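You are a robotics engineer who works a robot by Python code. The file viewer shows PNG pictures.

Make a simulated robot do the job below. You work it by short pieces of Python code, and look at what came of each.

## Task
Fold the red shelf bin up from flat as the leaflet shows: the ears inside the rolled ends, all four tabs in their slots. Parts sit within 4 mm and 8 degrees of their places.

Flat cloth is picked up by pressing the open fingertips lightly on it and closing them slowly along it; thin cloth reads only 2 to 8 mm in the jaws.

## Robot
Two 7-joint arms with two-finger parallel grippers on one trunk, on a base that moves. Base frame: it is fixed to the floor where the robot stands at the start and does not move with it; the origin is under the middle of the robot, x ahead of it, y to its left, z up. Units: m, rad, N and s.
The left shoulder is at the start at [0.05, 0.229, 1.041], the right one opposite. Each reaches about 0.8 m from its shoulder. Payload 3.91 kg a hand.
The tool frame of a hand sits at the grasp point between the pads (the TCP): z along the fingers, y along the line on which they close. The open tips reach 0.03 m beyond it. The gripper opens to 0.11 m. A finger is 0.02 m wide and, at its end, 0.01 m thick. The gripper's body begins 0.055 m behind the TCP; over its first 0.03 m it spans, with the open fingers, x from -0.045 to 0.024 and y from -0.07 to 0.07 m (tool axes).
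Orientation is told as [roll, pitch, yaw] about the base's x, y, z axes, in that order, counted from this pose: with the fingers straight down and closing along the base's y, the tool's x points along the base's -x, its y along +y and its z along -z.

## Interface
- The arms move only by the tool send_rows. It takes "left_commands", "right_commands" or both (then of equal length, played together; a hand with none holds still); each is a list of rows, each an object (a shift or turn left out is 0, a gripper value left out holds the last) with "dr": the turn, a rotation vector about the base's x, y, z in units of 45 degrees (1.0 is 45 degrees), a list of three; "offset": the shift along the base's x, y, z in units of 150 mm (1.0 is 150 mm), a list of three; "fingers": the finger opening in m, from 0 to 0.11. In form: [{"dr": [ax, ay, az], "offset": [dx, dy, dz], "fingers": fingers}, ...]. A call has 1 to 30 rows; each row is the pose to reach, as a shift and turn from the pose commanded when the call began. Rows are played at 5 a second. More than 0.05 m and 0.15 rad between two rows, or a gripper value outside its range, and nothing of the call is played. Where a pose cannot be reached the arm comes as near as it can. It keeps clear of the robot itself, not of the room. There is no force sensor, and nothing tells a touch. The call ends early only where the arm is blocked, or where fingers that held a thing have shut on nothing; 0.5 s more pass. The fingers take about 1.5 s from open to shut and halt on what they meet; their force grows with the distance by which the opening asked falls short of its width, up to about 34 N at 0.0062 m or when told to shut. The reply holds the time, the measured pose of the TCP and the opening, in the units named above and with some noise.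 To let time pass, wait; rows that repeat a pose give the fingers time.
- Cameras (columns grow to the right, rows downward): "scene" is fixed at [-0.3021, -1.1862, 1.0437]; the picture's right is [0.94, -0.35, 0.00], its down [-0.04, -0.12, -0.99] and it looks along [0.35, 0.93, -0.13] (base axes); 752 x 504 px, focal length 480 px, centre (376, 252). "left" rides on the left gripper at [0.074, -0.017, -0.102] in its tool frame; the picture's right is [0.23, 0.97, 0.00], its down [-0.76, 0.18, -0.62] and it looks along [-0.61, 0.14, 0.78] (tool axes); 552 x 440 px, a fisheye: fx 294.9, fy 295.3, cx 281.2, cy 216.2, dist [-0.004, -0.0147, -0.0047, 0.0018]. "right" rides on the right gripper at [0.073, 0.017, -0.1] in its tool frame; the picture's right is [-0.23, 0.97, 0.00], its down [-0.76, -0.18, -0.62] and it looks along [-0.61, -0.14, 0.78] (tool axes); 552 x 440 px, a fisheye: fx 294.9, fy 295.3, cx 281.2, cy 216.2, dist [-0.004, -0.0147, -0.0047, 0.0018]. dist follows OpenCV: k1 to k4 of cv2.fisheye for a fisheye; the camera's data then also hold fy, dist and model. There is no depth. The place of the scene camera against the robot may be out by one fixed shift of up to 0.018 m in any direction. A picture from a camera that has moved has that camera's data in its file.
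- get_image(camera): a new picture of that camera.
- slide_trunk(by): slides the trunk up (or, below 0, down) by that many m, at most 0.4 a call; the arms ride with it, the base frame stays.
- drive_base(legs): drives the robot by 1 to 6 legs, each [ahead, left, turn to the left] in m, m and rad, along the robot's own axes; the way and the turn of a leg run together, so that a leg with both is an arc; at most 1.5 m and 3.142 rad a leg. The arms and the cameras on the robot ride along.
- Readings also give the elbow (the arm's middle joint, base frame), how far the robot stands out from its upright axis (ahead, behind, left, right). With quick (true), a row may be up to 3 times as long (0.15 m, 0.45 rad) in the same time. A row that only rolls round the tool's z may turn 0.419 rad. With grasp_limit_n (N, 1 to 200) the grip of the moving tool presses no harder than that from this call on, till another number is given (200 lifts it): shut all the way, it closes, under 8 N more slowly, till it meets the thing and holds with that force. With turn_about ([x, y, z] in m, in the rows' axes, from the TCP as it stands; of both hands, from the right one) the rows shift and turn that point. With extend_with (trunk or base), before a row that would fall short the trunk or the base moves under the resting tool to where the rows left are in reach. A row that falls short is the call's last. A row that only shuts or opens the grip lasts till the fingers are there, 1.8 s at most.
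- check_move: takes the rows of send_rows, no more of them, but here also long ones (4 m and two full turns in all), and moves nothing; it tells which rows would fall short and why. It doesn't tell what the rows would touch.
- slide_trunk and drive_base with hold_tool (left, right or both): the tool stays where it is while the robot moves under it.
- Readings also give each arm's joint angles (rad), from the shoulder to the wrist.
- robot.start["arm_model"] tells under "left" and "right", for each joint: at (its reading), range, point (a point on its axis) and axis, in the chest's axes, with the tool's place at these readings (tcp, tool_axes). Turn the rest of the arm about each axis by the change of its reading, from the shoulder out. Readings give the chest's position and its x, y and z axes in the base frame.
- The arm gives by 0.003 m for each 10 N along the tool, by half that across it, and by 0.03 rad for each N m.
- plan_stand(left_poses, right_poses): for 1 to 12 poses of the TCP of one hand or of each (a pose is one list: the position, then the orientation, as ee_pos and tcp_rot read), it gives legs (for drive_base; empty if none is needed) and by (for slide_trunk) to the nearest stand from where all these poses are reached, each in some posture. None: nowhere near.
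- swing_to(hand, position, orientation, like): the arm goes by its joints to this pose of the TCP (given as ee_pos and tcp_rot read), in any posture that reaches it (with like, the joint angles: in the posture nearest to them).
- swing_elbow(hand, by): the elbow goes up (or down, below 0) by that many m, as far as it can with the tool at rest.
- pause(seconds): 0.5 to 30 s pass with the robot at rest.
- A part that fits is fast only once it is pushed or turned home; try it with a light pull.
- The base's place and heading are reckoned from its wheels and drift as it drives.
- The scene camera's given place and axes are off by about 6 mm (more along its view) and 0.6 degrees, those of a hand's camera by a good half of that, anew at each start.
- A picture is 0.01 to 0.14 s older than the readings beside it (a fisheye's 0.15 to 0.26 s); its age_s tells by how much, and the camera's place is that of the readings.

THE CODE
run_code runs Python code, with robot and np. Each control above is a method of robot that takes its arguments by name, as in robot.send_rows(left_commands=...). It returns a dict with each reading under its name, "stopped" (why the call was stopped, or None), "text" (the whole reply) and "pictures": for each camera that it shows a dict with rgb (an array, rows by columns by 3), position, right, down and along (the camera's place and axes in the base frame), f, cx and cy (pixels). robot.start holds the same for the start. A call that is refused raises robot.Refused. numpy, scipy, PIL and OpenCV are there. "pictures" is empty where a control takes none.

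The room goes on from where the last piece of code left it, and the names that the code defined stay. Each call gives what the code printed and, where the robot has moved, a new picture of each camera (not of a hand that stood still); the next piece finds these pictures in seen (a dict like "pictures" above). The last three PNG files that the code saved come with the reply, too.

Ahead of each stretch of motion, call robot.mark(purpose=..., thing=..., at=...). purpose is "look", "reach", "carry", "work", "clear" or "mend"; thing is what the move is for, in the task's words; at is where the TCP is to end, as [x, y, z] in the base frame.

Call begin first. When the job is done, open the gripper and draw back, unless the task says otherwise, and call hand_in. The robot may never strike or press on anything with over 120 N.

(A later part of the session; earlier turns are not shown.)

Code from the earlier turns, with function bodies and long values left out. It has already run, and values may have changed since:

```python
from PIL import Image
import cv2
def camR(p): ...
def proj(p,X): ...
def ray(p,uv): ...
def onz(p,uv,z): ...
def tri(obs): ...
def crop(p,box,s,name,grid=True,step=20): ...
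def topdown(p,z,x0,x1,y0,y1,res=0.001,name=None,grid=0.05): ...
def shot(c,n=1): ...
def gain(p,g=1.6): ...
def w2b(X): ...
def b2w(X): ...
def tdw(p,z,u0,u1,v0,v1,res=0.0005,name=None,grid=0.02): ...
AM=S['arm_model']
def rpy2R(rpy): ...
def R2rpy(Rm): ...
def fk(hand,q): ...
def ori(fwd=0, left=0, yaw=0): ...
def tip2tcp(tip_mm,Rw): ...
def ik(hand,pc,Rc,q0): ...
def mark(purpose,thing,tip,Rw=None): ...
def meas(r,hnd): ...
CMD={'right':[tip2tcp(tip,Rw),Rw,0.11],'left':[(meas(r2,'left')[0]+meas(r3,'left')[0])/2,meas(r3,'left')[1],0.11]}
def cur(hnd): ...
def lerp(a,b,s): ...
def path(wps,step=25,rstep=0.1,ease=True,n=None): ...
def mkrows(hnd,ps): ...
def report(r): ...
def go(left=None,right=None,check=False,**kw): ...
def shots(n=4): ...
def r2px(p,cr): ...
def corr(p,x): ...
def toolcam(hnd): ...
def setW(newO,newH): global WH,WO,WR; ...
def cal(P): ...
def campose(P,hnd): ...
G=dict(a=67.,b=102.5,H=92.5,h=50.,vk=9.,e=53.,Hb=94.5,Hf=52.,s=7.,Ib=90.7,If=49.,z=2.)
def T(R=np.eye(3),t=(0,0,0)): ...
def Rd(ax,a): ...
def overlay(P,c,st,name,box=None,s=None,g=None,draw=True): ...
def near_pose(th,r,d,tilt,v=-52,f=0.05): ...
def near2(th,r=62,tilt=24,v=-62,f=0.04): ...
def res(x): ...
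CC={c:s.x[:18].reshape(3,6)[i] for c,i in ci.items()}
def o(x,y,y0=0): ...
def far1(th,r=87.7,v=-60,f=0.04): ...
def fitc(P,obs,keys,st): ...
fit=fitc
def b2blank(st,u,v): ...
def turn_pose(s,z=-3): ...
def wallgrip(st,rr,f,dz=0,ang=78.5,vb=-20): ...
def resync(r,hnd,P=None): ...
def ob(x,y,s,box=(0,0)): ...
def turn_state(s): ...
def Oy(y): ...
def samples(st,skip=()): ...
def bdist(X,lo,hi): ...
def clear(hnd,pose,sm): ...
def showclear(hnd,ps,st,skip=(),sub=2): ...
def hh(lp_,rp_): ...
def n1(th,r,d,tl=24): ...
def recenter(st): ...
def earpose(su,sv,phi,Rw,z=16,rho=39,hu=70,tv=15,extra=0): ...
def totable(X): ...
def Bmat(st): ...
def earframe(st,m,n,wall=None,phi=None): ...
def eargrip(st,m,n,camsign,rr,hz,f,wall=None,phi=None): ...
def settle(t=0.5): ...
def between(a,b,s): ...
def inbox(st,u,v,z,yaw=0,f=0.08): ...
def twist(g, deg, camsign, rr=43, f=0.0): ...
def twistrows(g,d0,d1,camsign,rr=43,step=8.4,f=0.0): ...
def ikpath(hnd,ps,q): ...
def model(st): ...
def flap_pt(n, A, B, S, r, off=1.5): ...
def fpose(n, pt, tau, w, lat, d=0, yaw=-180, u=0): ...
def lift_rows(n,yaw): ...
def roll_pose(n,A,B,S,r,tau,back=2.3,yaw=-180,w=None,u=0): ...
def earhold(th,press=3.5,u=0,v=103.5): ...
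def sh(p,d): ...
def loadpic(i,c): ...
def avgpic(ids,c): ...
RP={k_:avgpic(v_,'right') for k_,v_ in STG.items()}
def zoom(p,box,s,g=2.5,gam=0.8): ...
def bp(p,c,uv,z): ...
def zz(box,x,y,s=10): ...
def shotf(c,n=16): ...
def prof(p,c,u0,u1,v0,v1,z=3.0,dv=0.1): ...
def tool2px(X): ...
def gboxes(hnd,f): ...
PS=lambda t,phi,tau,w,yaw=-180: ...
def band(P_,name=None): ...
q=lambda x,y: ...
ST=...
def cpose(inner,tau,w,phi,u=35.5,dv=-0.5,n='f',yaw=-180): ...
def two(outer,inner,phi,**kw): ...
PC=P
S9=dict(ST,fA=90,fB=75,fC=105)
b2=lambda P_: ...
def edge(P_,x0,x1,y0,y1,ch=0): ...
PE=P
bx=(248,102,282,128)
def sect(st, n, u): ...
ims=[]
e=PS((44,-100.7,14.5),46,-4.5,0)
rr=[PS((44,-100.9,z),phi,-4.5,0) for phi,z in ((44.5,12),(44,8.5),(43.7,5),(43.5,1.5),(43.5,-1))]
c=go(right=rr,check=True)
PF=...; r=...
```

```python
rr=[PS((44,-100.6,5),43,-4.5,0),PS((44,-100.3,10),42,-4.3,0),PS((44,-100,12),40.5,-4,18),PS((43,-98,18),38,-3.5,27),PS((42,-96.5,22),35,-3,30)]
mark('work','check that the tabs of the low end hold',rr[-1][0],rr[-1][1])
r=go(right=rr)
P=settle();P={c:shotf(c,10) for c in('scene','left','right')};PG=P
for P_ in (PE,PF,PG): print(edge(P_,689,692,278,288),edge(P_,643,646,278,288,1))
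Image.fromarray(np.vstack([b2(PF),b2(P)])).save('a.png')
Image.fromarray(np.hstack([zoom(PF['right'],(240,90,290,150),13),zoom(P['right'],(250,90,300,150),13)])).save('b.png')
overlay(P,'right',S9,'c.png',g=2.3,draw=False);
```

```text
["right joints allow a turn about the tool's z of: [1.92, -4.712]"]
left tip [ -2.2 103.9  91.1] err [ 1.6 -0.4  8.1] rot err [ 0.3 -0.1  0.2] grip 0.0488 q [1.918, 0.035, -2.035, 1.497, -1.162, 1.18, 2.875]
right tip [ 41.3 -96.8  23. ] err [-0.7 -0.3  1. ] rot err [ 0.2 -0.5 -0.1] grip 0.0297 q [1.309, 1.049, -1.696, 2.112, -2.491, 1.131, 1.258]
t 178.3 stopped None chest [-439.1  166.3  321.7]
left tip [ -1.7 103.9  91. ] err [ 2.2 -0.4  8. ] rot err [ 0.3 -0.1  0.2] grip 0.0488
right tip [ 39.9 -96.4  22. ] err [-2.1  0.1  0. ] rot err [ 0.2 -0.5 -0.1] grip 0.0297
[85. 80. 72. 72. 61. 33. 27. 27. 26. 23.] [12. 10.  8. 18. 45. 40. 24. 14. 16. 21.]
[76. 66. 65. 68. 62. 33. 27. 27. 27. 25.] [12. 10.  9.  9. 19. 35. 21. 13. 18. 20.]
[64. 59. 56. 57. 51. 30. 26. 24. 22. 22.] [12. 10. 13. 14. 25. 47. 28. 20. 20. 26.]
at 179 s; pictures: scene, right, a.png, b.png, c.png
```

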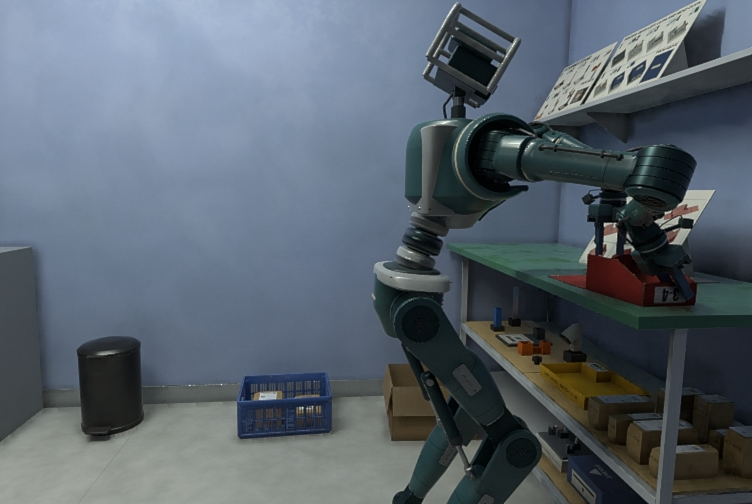

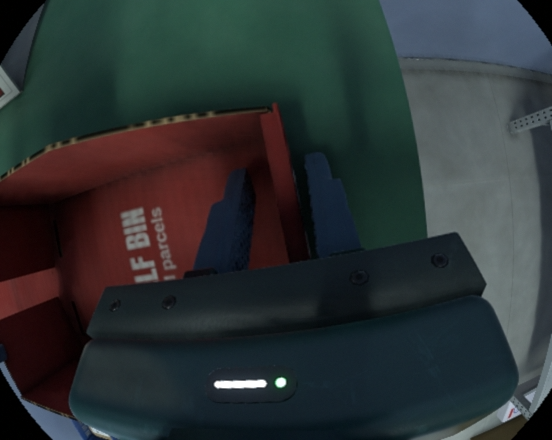

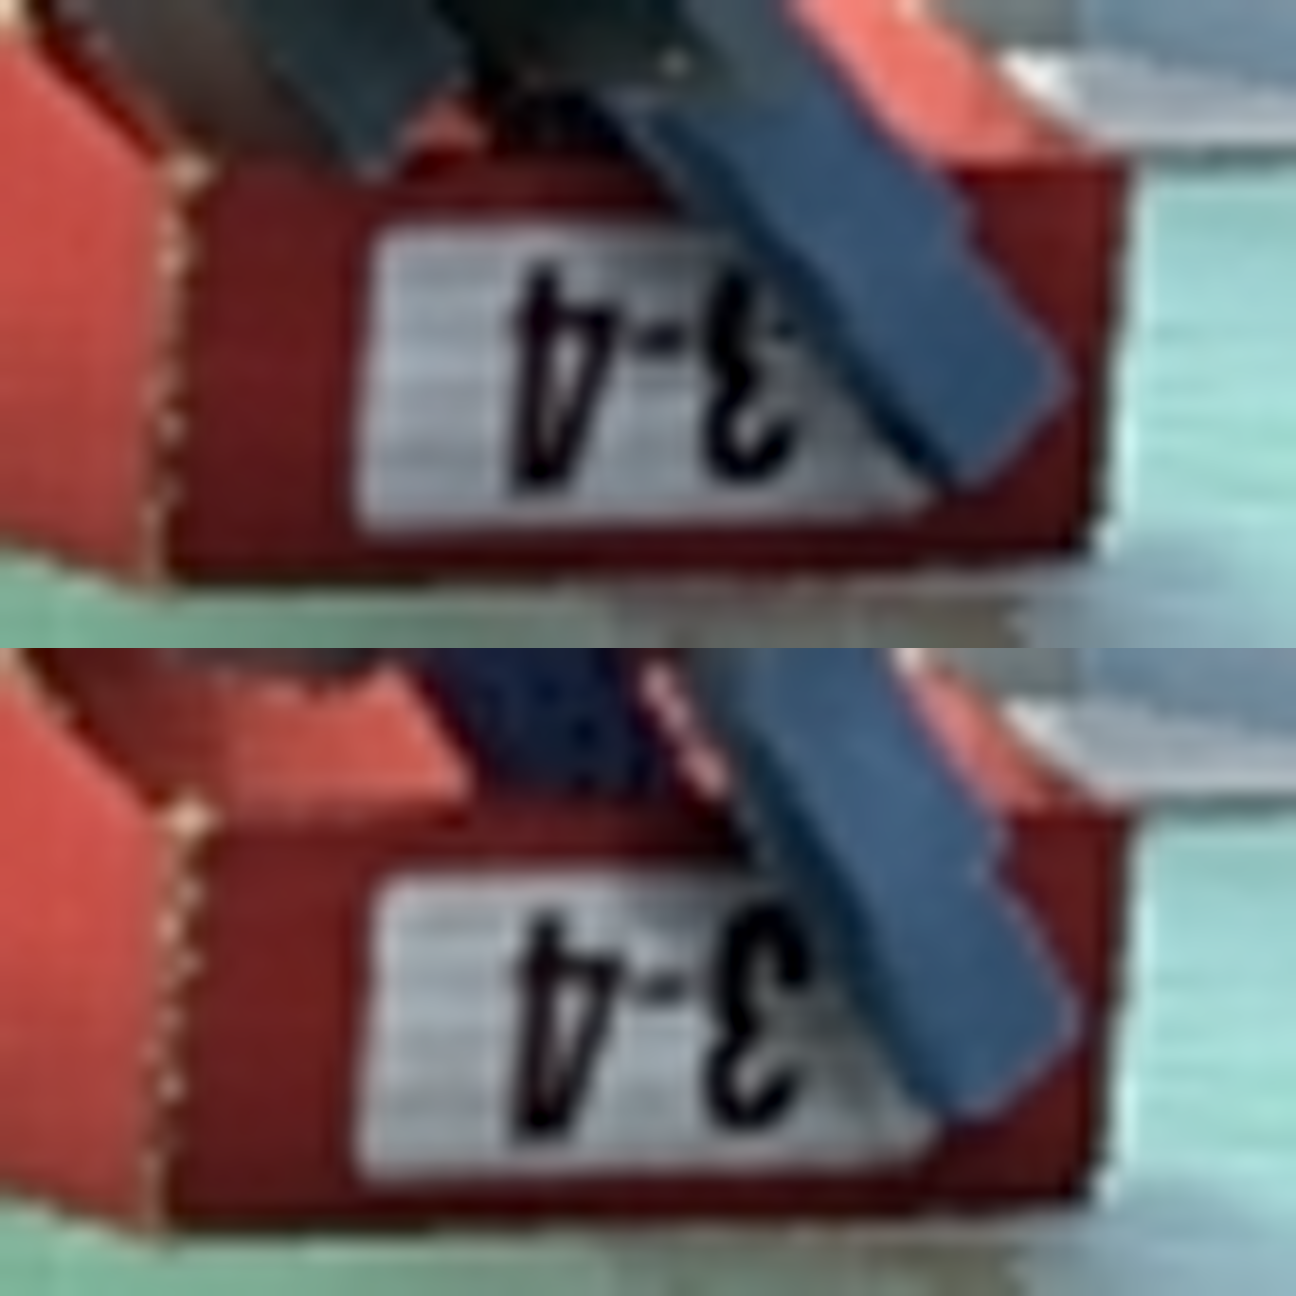

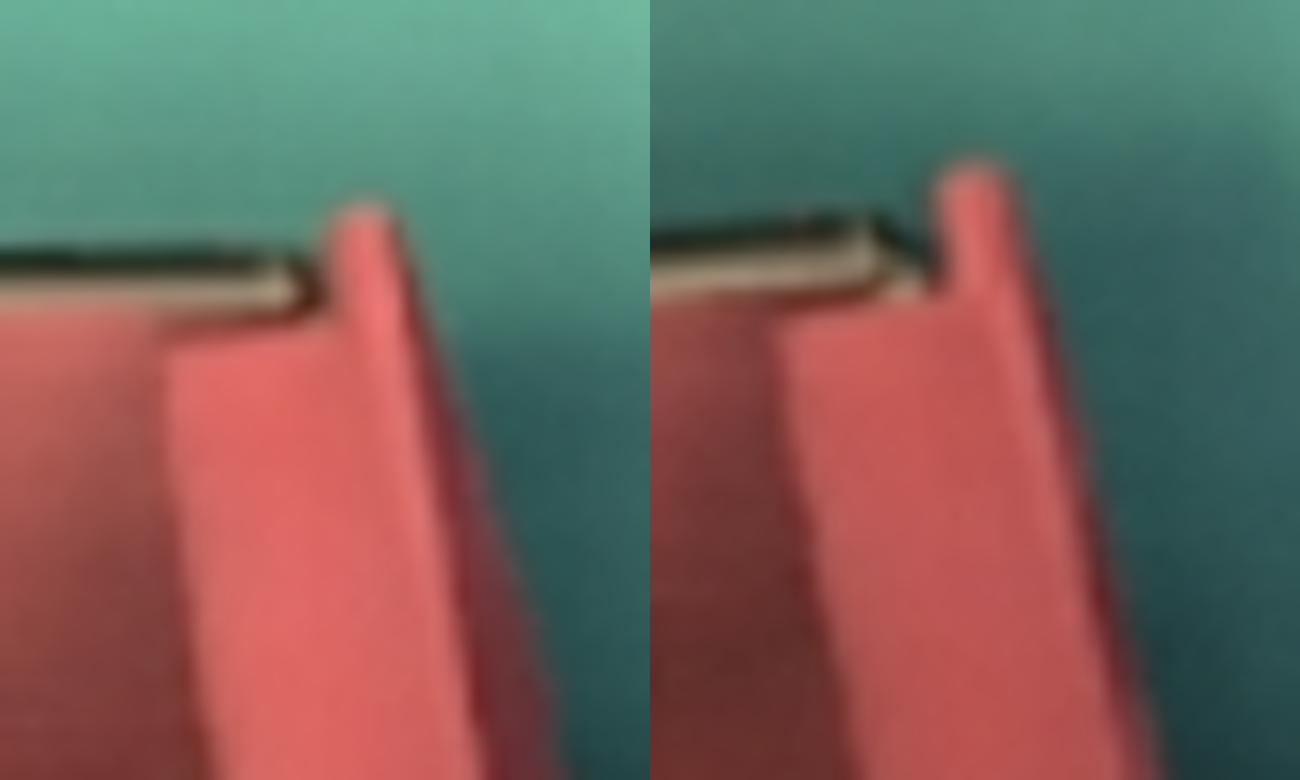

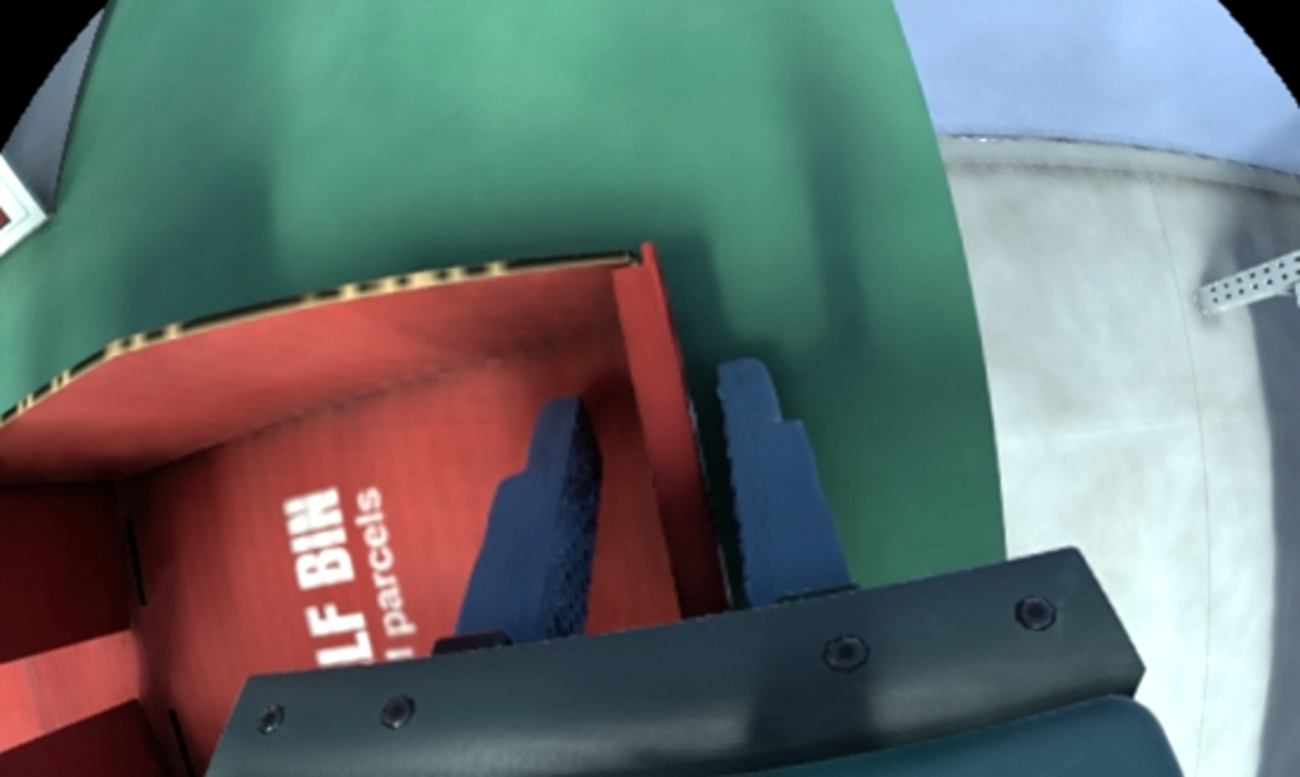

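```python
G.update(b=103.5,Hf=50.8,Hb=93.4,Ib=91.3,If=48.7,be=100.2)
def fpose(n,pt,tau,w,lat,d=0,yaw=-180,u=0):
    t=np.radians(tau);zt=np.array([np.sin(t),-np.cos(t)]);l=np.array([np.cos(t),np.sin(t)])
    c=np.array(pt)+d*zt-(w/2+lat)*l;sg=1 if n=='f' else -1
    return (np.array([u,sg*(c[0]-G['b']),c[1]]),ori(0,sg*tau,yaw),w/1000)
ST.update(fA=89.5,fB=89,fC=91,v=0.7)
PIV=np.array([0,-104.3,0.])
def tilt(p,a): R_=Rd('x',a);return (PIV+R_@(np.array(p[0],float)-PIV),R_@p[1],p[2])
def tiltst(st,a):
    c=PIV+Rd('x',a)@(np.array([st['u'],st['v'],1.5])-PIV);return dict(st,u=c[0],v=c[1],dz=c[2]-G['z'],rx=-a)
g0=PS((0,-99.7,13),0,0,0)
rp=path([cur('right'),PS((0,-99.7,13),0,0,26)],step=12,rstep=0.12)+[g0]
n0=len(rp)
l0=cur('left')
e0=tilt(fpose('b',flap_pt('b',0,0,0,91.3),30,14,10,20,180),6);e0=sh(e0,(0,0.7,0));print(e0[0])
lw=[l0,(np.array([-3,104.5,96.]),l0[1],l0[2]),(np.array([-3,112,110.]),l0[1],0.046),(np.array([-1,220,108.]),ori(0,-13,228),0.03),(np.array([0,318,66.]),ori(0,-26,190),0.018),(e0[0]+np.array([0,19,4]),e0[1],0.014)]
lp=path(lw,step=28,rstep=0.13)
lp=[(np.array([-3.3,104.3,92.]),l0[1],l0[2])]+lp
rp+=[g0]*5+[tilt(g0,a) for a in (0.4,1.2,2.2,3.3,4.4,5.3,5.8,6)]
lp=[l0]*n0+lp
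for i in range(n0,len(lp)):
    j=min(i,len(rp)-1);a=np.degrees(np.arcsin(rp[j][1][1,2]))
    print(i,np.round(lp[i][0]),round(a,1),clear('left',lp[i],samples(tiltst(ST,a))))
showclear('right',rp[:n0-1],ST)
print(model(tiltst(ST,6))['bC'])
go(left=lp,right=rp,check=True);
```

```text
[  0.     300.6098  16.5214]
8 [ -3. 104.  92.] 0.0 (-0.7, 'tip-1', 'eBF')
9 [ -3. 105.  97.] 0.0 (3.8, 'tip-1', 'eBF')
10 [ -3. 120. 110.] 0.0 (17.4, 'tip-1', 'eBF')
11 [ -2. 139. 109.] 0.0 (25.0, 'tip+1', 'eBN')
12 [ -2. 158. 109.] 0.0 (37.9, 'tip+1', 'eBN')
13 [ -2. 177. 109.] 0.4 (53.3, 'tip+1', 'eBN')
14 [ -1. 196. 108.] 1.2 (70.0, 'tip+1', 'eBN')
15 [ -1. 215. 108.] 2.2 (84.8, 'tip+1', 'eBF')
16 [ -1. 233. 103.] 3.3 (72.4, 'tip-1', 'bC')
17 [ -1. 250.  95.] 4.4 (55.5, 'tip-1', 'bC')
18 [ -1. 268.  87.] 5.3 (39.6, 'tip-1', 'bC')
19 [ -0. 286.  80.] 5.8 (30.6, 'tip-1', 'tb1')
20 [ -0. 303.  72.] 6.0 (29.0, 'tip-1', 'tb1')
21 [  0. 318.  61.] 6.0 (25.7, 'tip+1', 'bC')
22 [  0. 319.  34.] 6.0 (8.3, 'tip+1', 'bC')
23 [  0. 320.  21.] 6.0 (15.0, 'tip+1', 'bC')
right 5.3 fin+1 fB | 5.6 fin+1 fB | 6 fin+1 fA | 6.4 fin+1 fB | 6.9 fin+1 fA | 7.4 fin+1 fA | 7.8 fin+1 fA
[[ 63.5    202.2538  33.7284]
 [-63.5    202.2538  33.7284]
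 [-61.     293.0536  43.2718]
 [ 61.     293.0536  43.2718]]
24 rows: every row is in reach
at 179 s; pictures: scene
```

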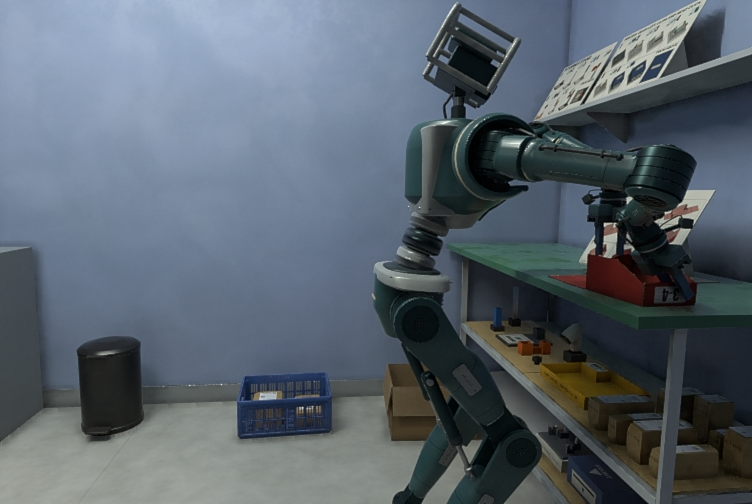

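```python
mark('reach','low end wall of the shelf bin',g0[0],g0[1])
r=go(right=rp[:n0],grasp_limit_n=200)
rp2=[g0]*5+[sh(tilt(g0,a),(0,0,a/4)) for a in (0.4,1.2,2.2,3.3,4.4,5.3,5.8,6)]
if 0.007<r['right_grip_width']<0.013:
    mark('reach','tall end wall of the shelf bin',lp[-1][0],lp[-1][1])
    r=go(left=lp[n0:],right=rp2)
P={c:shotf(c,6) for c in('scene','left','right')};PH=P
S10=tiltst(ST,6);S10['dz']+=1.5
overlay(P,'scene',S10,'a.png',box=(520,190,752,330),g=2.0);overlay(P,'right',S10,'b.png',g=2.3,box=(0,0,552,400));overlay(P,'left',S10,'c.png',g=2.3,box=(0,0,552,400));
```

```text
["right joints allow a turn about the tool's z of: [2.094, -3.84]"]
left tip [ -2.2 103.9  91.1] err [ 1.6 -0.4  8.1] rot err [ 0.3 -0.1  0.2] grip 0.0489 q [1.916, 0.035, -2.037, 1.497, -1.162, 1.178, 2.875]
right tip [ -1.7 -99.9  13.8] err [-1.7 -0.2  0.8] rot err [ 0.2 -0.5  0.2] grip 0.0086 q [1.417, 0.925, -1.656, 1.812, -1.717, 1.384, 0.853]
t 181.7 stopped None chest [-439.3  167.3  323.8]
["left joints allow a turn about the tool's z of: [3.84, -2.443]", "right joints allow a turn about the tool's z of: [2.094, -3.665]"]
left tip [  1.1 319.5  21.2] err [ 1.1 -0.2  0.7] rot err [-0.2 -0.   0.1] grip 0.0148 q [1.648, 0.963, -2.005, 1.88, -1.339, 0.873, 0.812]
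right tip [   2.  -101.7   13.4] err [ 2.  -0.6 -1.5] rot err [-0.3 -0.6  0.2] grip 0.0084 q [1.393, 0.972, -1.63, 1.794, -1.651, 1.316, 0.771]
t 185.4 stopped None chest [-438.4  165.9  325. ]
at 185 s; pictures: scene, right, left, a.png, b.png, c.png
```

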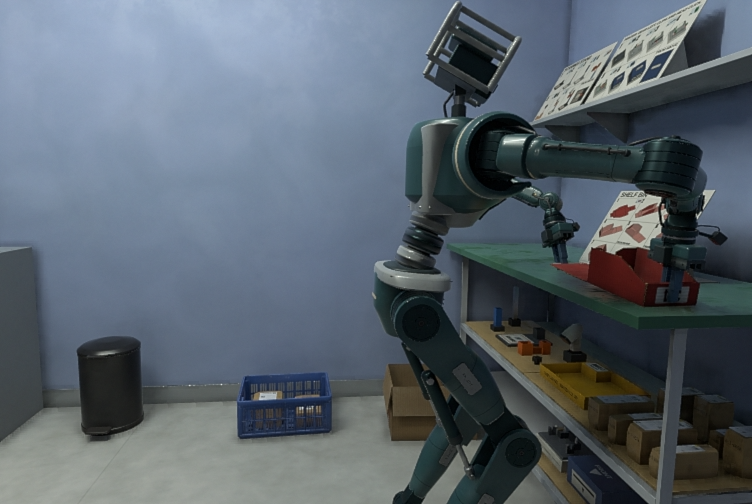

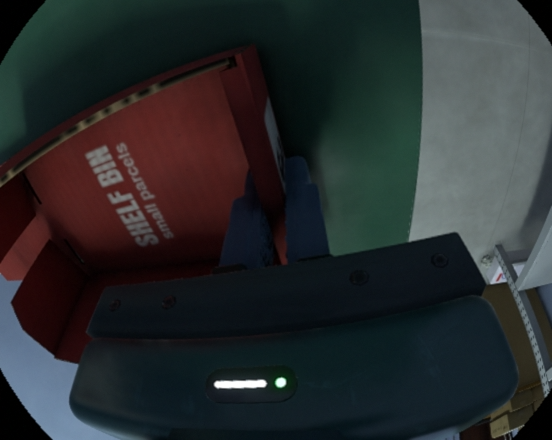

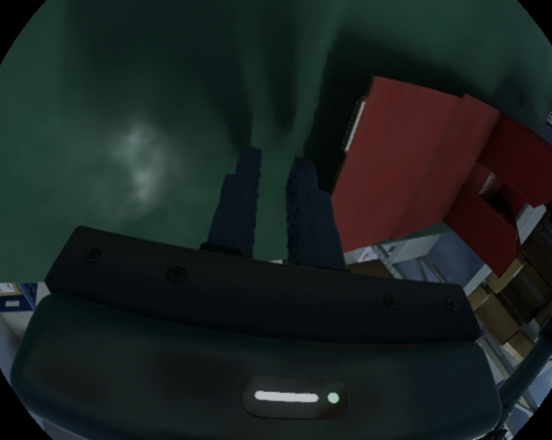

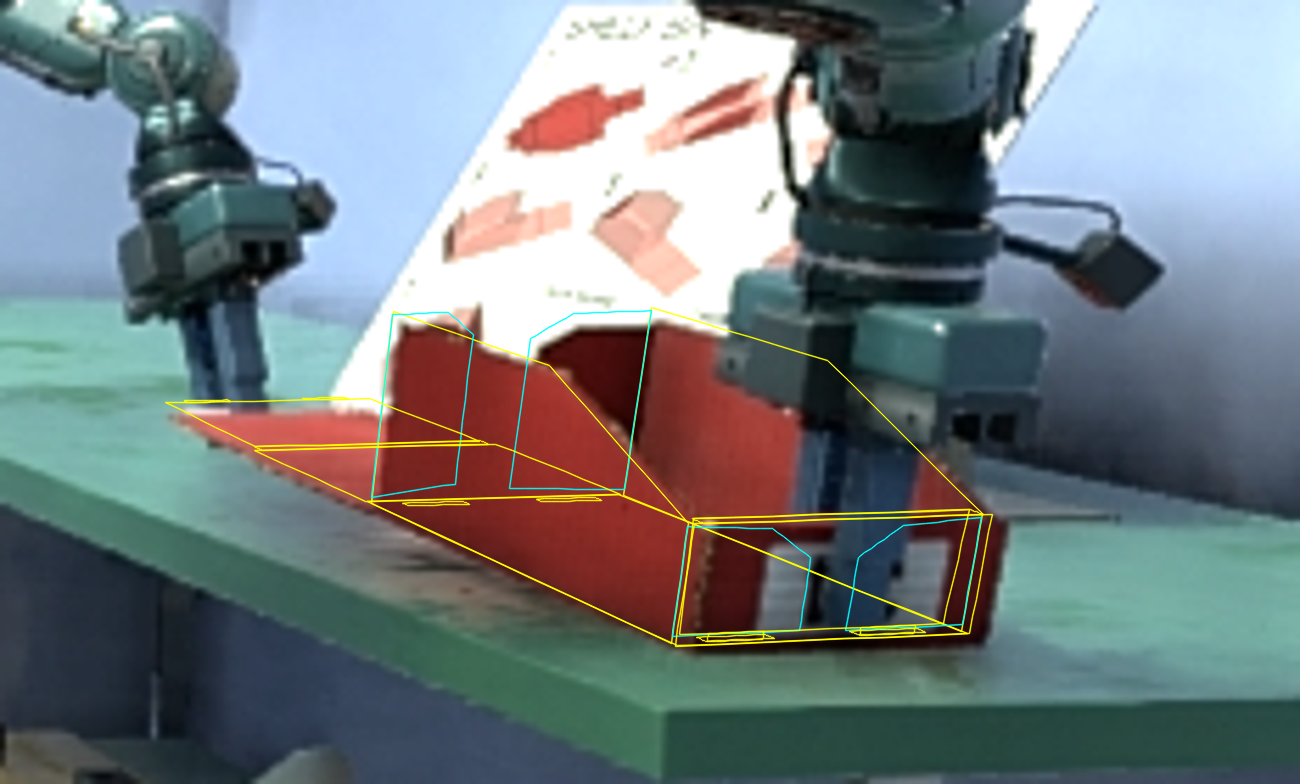

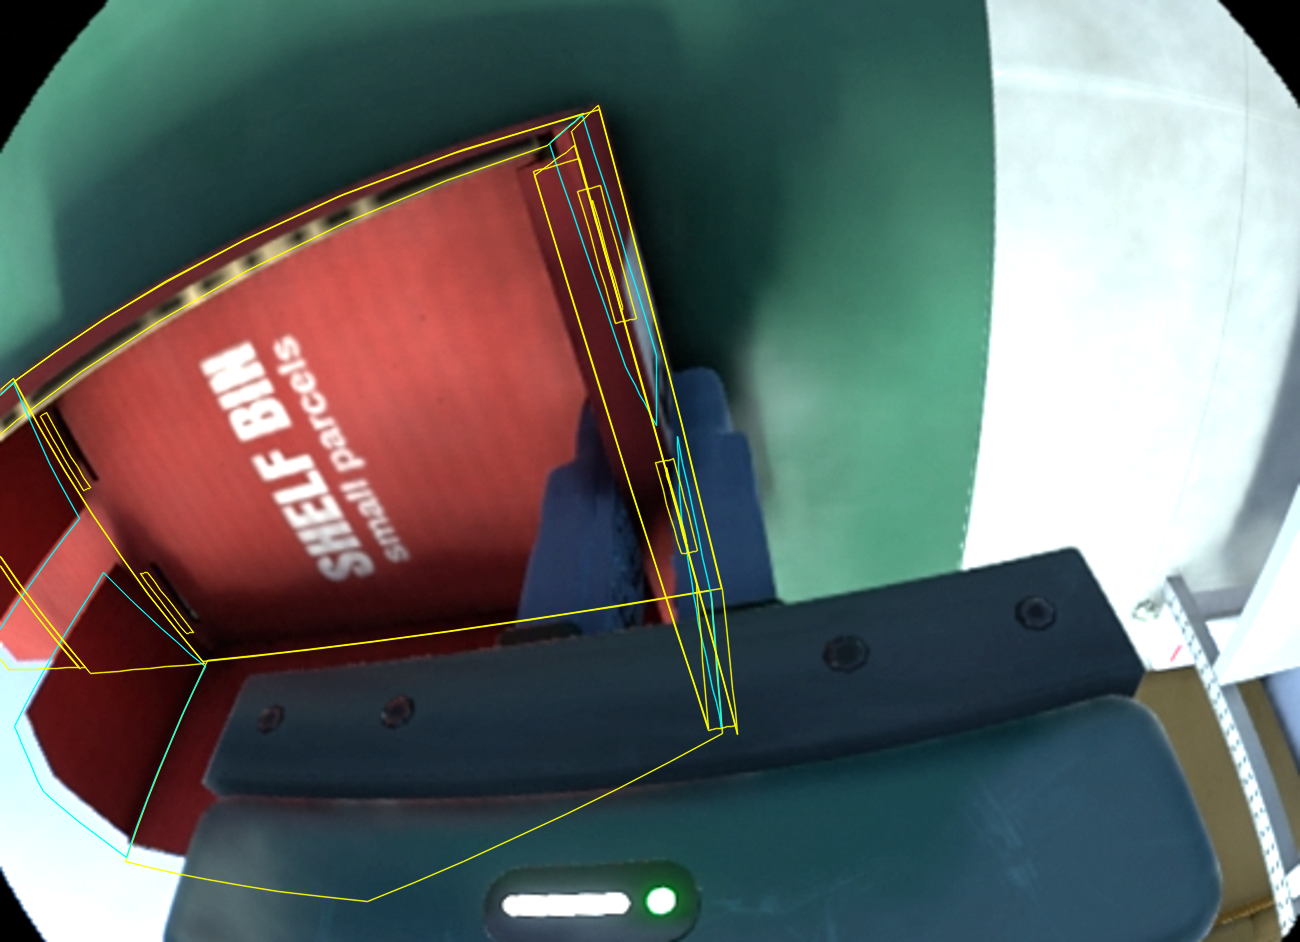

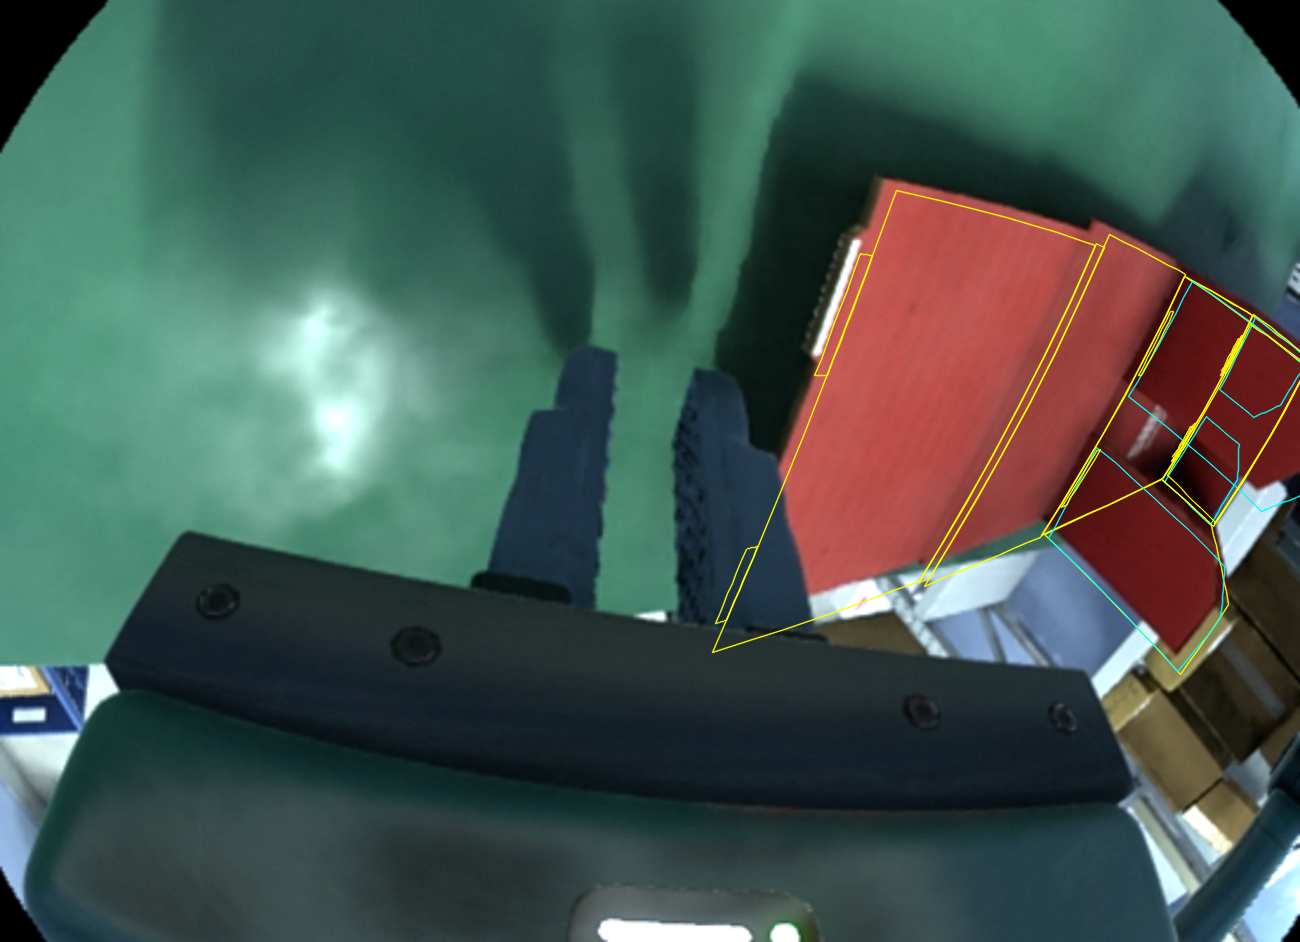

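```python
obs=[('left','bC',3,o(879,180)),('left','bA',3,o(1091,221)),('left','tb-1','c',o(832,298)),('left','bA',1,o(1047,519)),('left','bA',0,o(1175,262)),('left','F',1,o(1173,657)),('left','eBF',3,o(1220,563)),
('right','sBN','c',o(76,446)),('right','sBF','c',o(174,592)),('right','fA',0,o(597,108)),('right','fA',3,o(561,133)),('right','N',3,o(537,141)),('right','F',1,o(131,838)),('right','eBF',3,o(27,710))]
S11=dict(S10);S11.update(fit(P,obs,['u','v','yaw','dz','rx','bA','N','F','eBF'],S10))
print(campose(P,'left'),campose(P,'right'));print(model(S11)['bC'])
overlay(P,'left',S11,'c.png',g=2.3,box=(250,50,552,320))
Image.fromarray(np.vstack([b2(PG),b2(P)])).save('a.png')
Image.fromarray(np.hstack([zoom(RP['slid'],(210,40,275,105),10),zoom(P['right'],(210,40,275,105),10)])).save('b.png')
```

```text
{'u': 0.5, 'v': -0.6, 'yaw': -180.1, 'dz': 10.3, 'rx': -3.9, 'bA': 2.4, 'N': 89.3, 'F': 88.7, 'eBF': 76.6} [ 0.3 -1.4  1.7  1.2 -1.1  0.8 -6.4  3.3 -0.5  1.2 -1.7  4.1 -2.1 -3.6 -0.7 -2.4  0.1 -0.4  1.8 -2.2  0.3 -0.5 -0.   0.  -1.7  3.2 -2.3  0.3]
[  1.8293 316.3361  20.0267] [  -1.0385 -100.3785   13.0935]
[[ 64.2563 201.9326  29.2557]
 [-62.7436 202.0656  29.2557]
 [-60.1486 292.8177  39.2182]
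 [ 61.8513 292.69    39.2182]]
at 185 s; pictures: c.png, a.png, b.png
```

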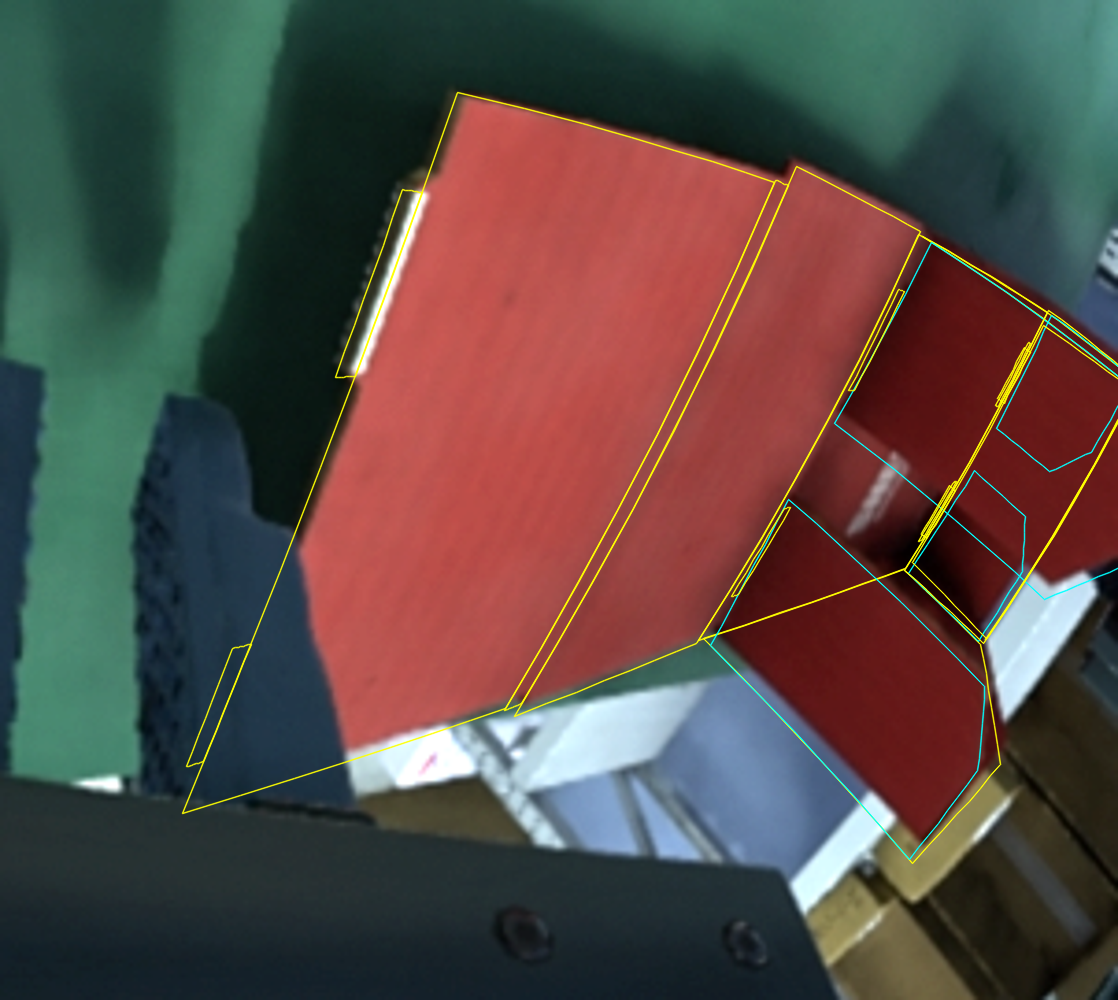

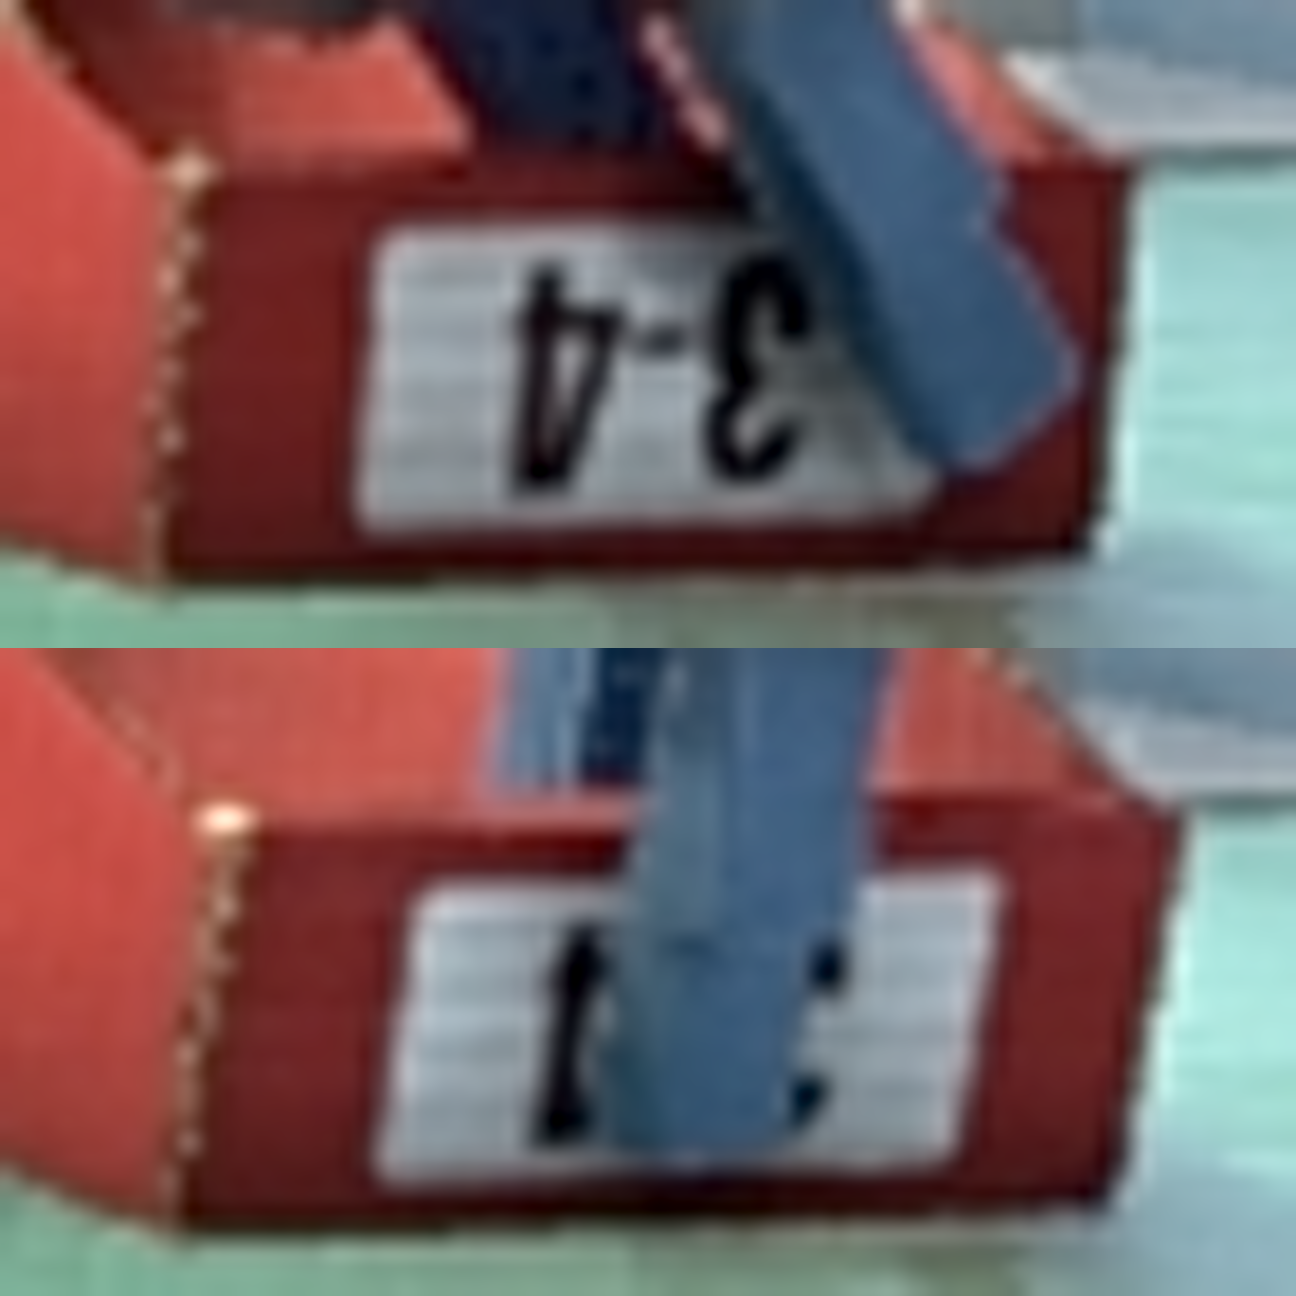

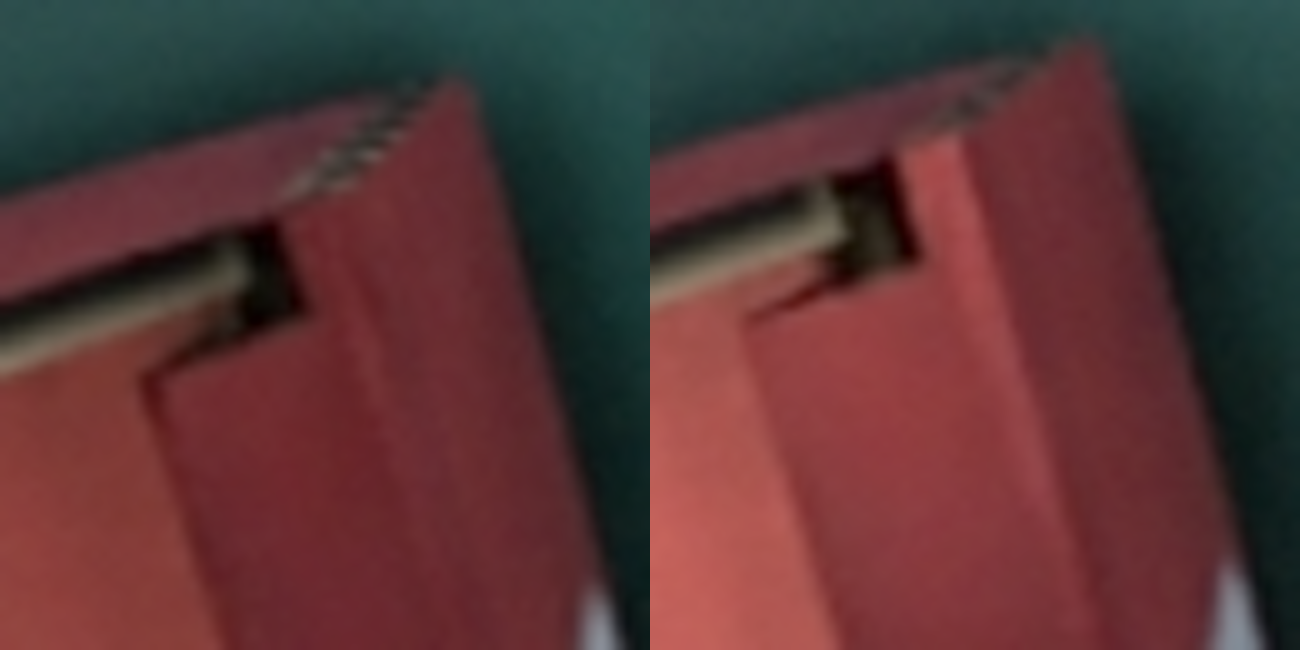

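```python
def bp_(A,S_,r_,tau,w,lat,d): return sh(fpose('b',flap_pt('b',A,S_*0.45,S_,r_),tau,w,lat,d,180),(0.5,0.7,0))
la=[sh(e0,(0.5,13,-0.5)),sh(e0,(0.5,5,-2.5)),sh(e0,(0.5,0.5,-2.5))]
tl=[5.7,5,3.8,2.5,1.3,0.5,0]
ll=[]
for (A,S_,w),a in zip(((2,1,14),(6,3,18),(12,7,24),(19,12,30),(26,17,36),(32,21.5,42),(37,25,46)),tl): ll.append(tilt(bp_(A,S_,90.8,30,w,10,20),a*0.92))
for A,S_,r_,w in ((44,30,72,50),(51,35,72.3,54),(58,39.5,72.5,57),(65,44,72.5,60),(72,48.5,72.3,62),(78,53,71.8,64),(83,57,71,65),(85.5,60,70.5,66)): ll.append(bp_(A,S_,r_,np.interp(A,[40,86],[30,22]),w,9,0.5))
rl=[sh(tilt(g0,a),(0,0,a/4-(1.5 if a<1 else 0))) for a in tl]
allp=[cur('left')]+la+ll
print([round(float(np.linalg.norm(tip2tcp(b[0],b[1])-tip2tcp(a[0],a[1]))*1000)) for a,b in zip(allp,allp[1:])]);print(ll[-1][0],hh(ll[-1],g0))
c=go(left=la+ll,right=[cur('right')]*3+rl,check=True)
if 'every row' in c['text']:
    mark('work','tall end wall of the shelf bin',ll[-1][0],ll[-1][1])
    r=go(left=la+ll,right=[cur('right')]*3+rl)
    P={c:shotf(c,6) for c in('scene','left','right')};PI=P
    S12=dict(ST,bA=85.5,bB=27,bC=33,eBN=88,eBF=88)
    overlay(P,'scene',S12,'a.png',box=(550,170,730,320),g=2.0);overlay(P,'right',S12,'b.png',g=2.3,box=(0,0,552,400),draw=False);overlay(P,'left',S12,'c.png',g=2.3);
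```

```text
[8, 8, 5, 5, 11, 17, 21, 21, 19, 17, 26, 25, 25, 24, 24, 21, 17, 9]
[  0.5     90.5191 125.5293] 94
18 rows: every row is in reach
["left joints allow a turn about the tool's z of: [4.363, -2.443]", "right joints allow a turn about the tool's z of: [2.094, -3.84]"]
left tip [ -1.7  89.3 123.7] err [-2.2 -1.2 -1.8] rot err [-0.1 -0.4  0.3] grip 0.0652 q [1.827, 0.309, -1.859, 1.688, -1.262, 0.962, 1.333]
right tip [   0.  -100.8   14.4] err [ 0.  -1.1  2.9] rot err [ 0.3 -0.6  0.4] grip 0.0084 q [1.417, 0.927, -1.653, 1.808, -1.714, 1.384, 0.845]
t 189.4 stopped None chest [-438.3  166.4  321.5]
at 189 s; pictures: scene, right, left, a.png, b.png, c.png
```

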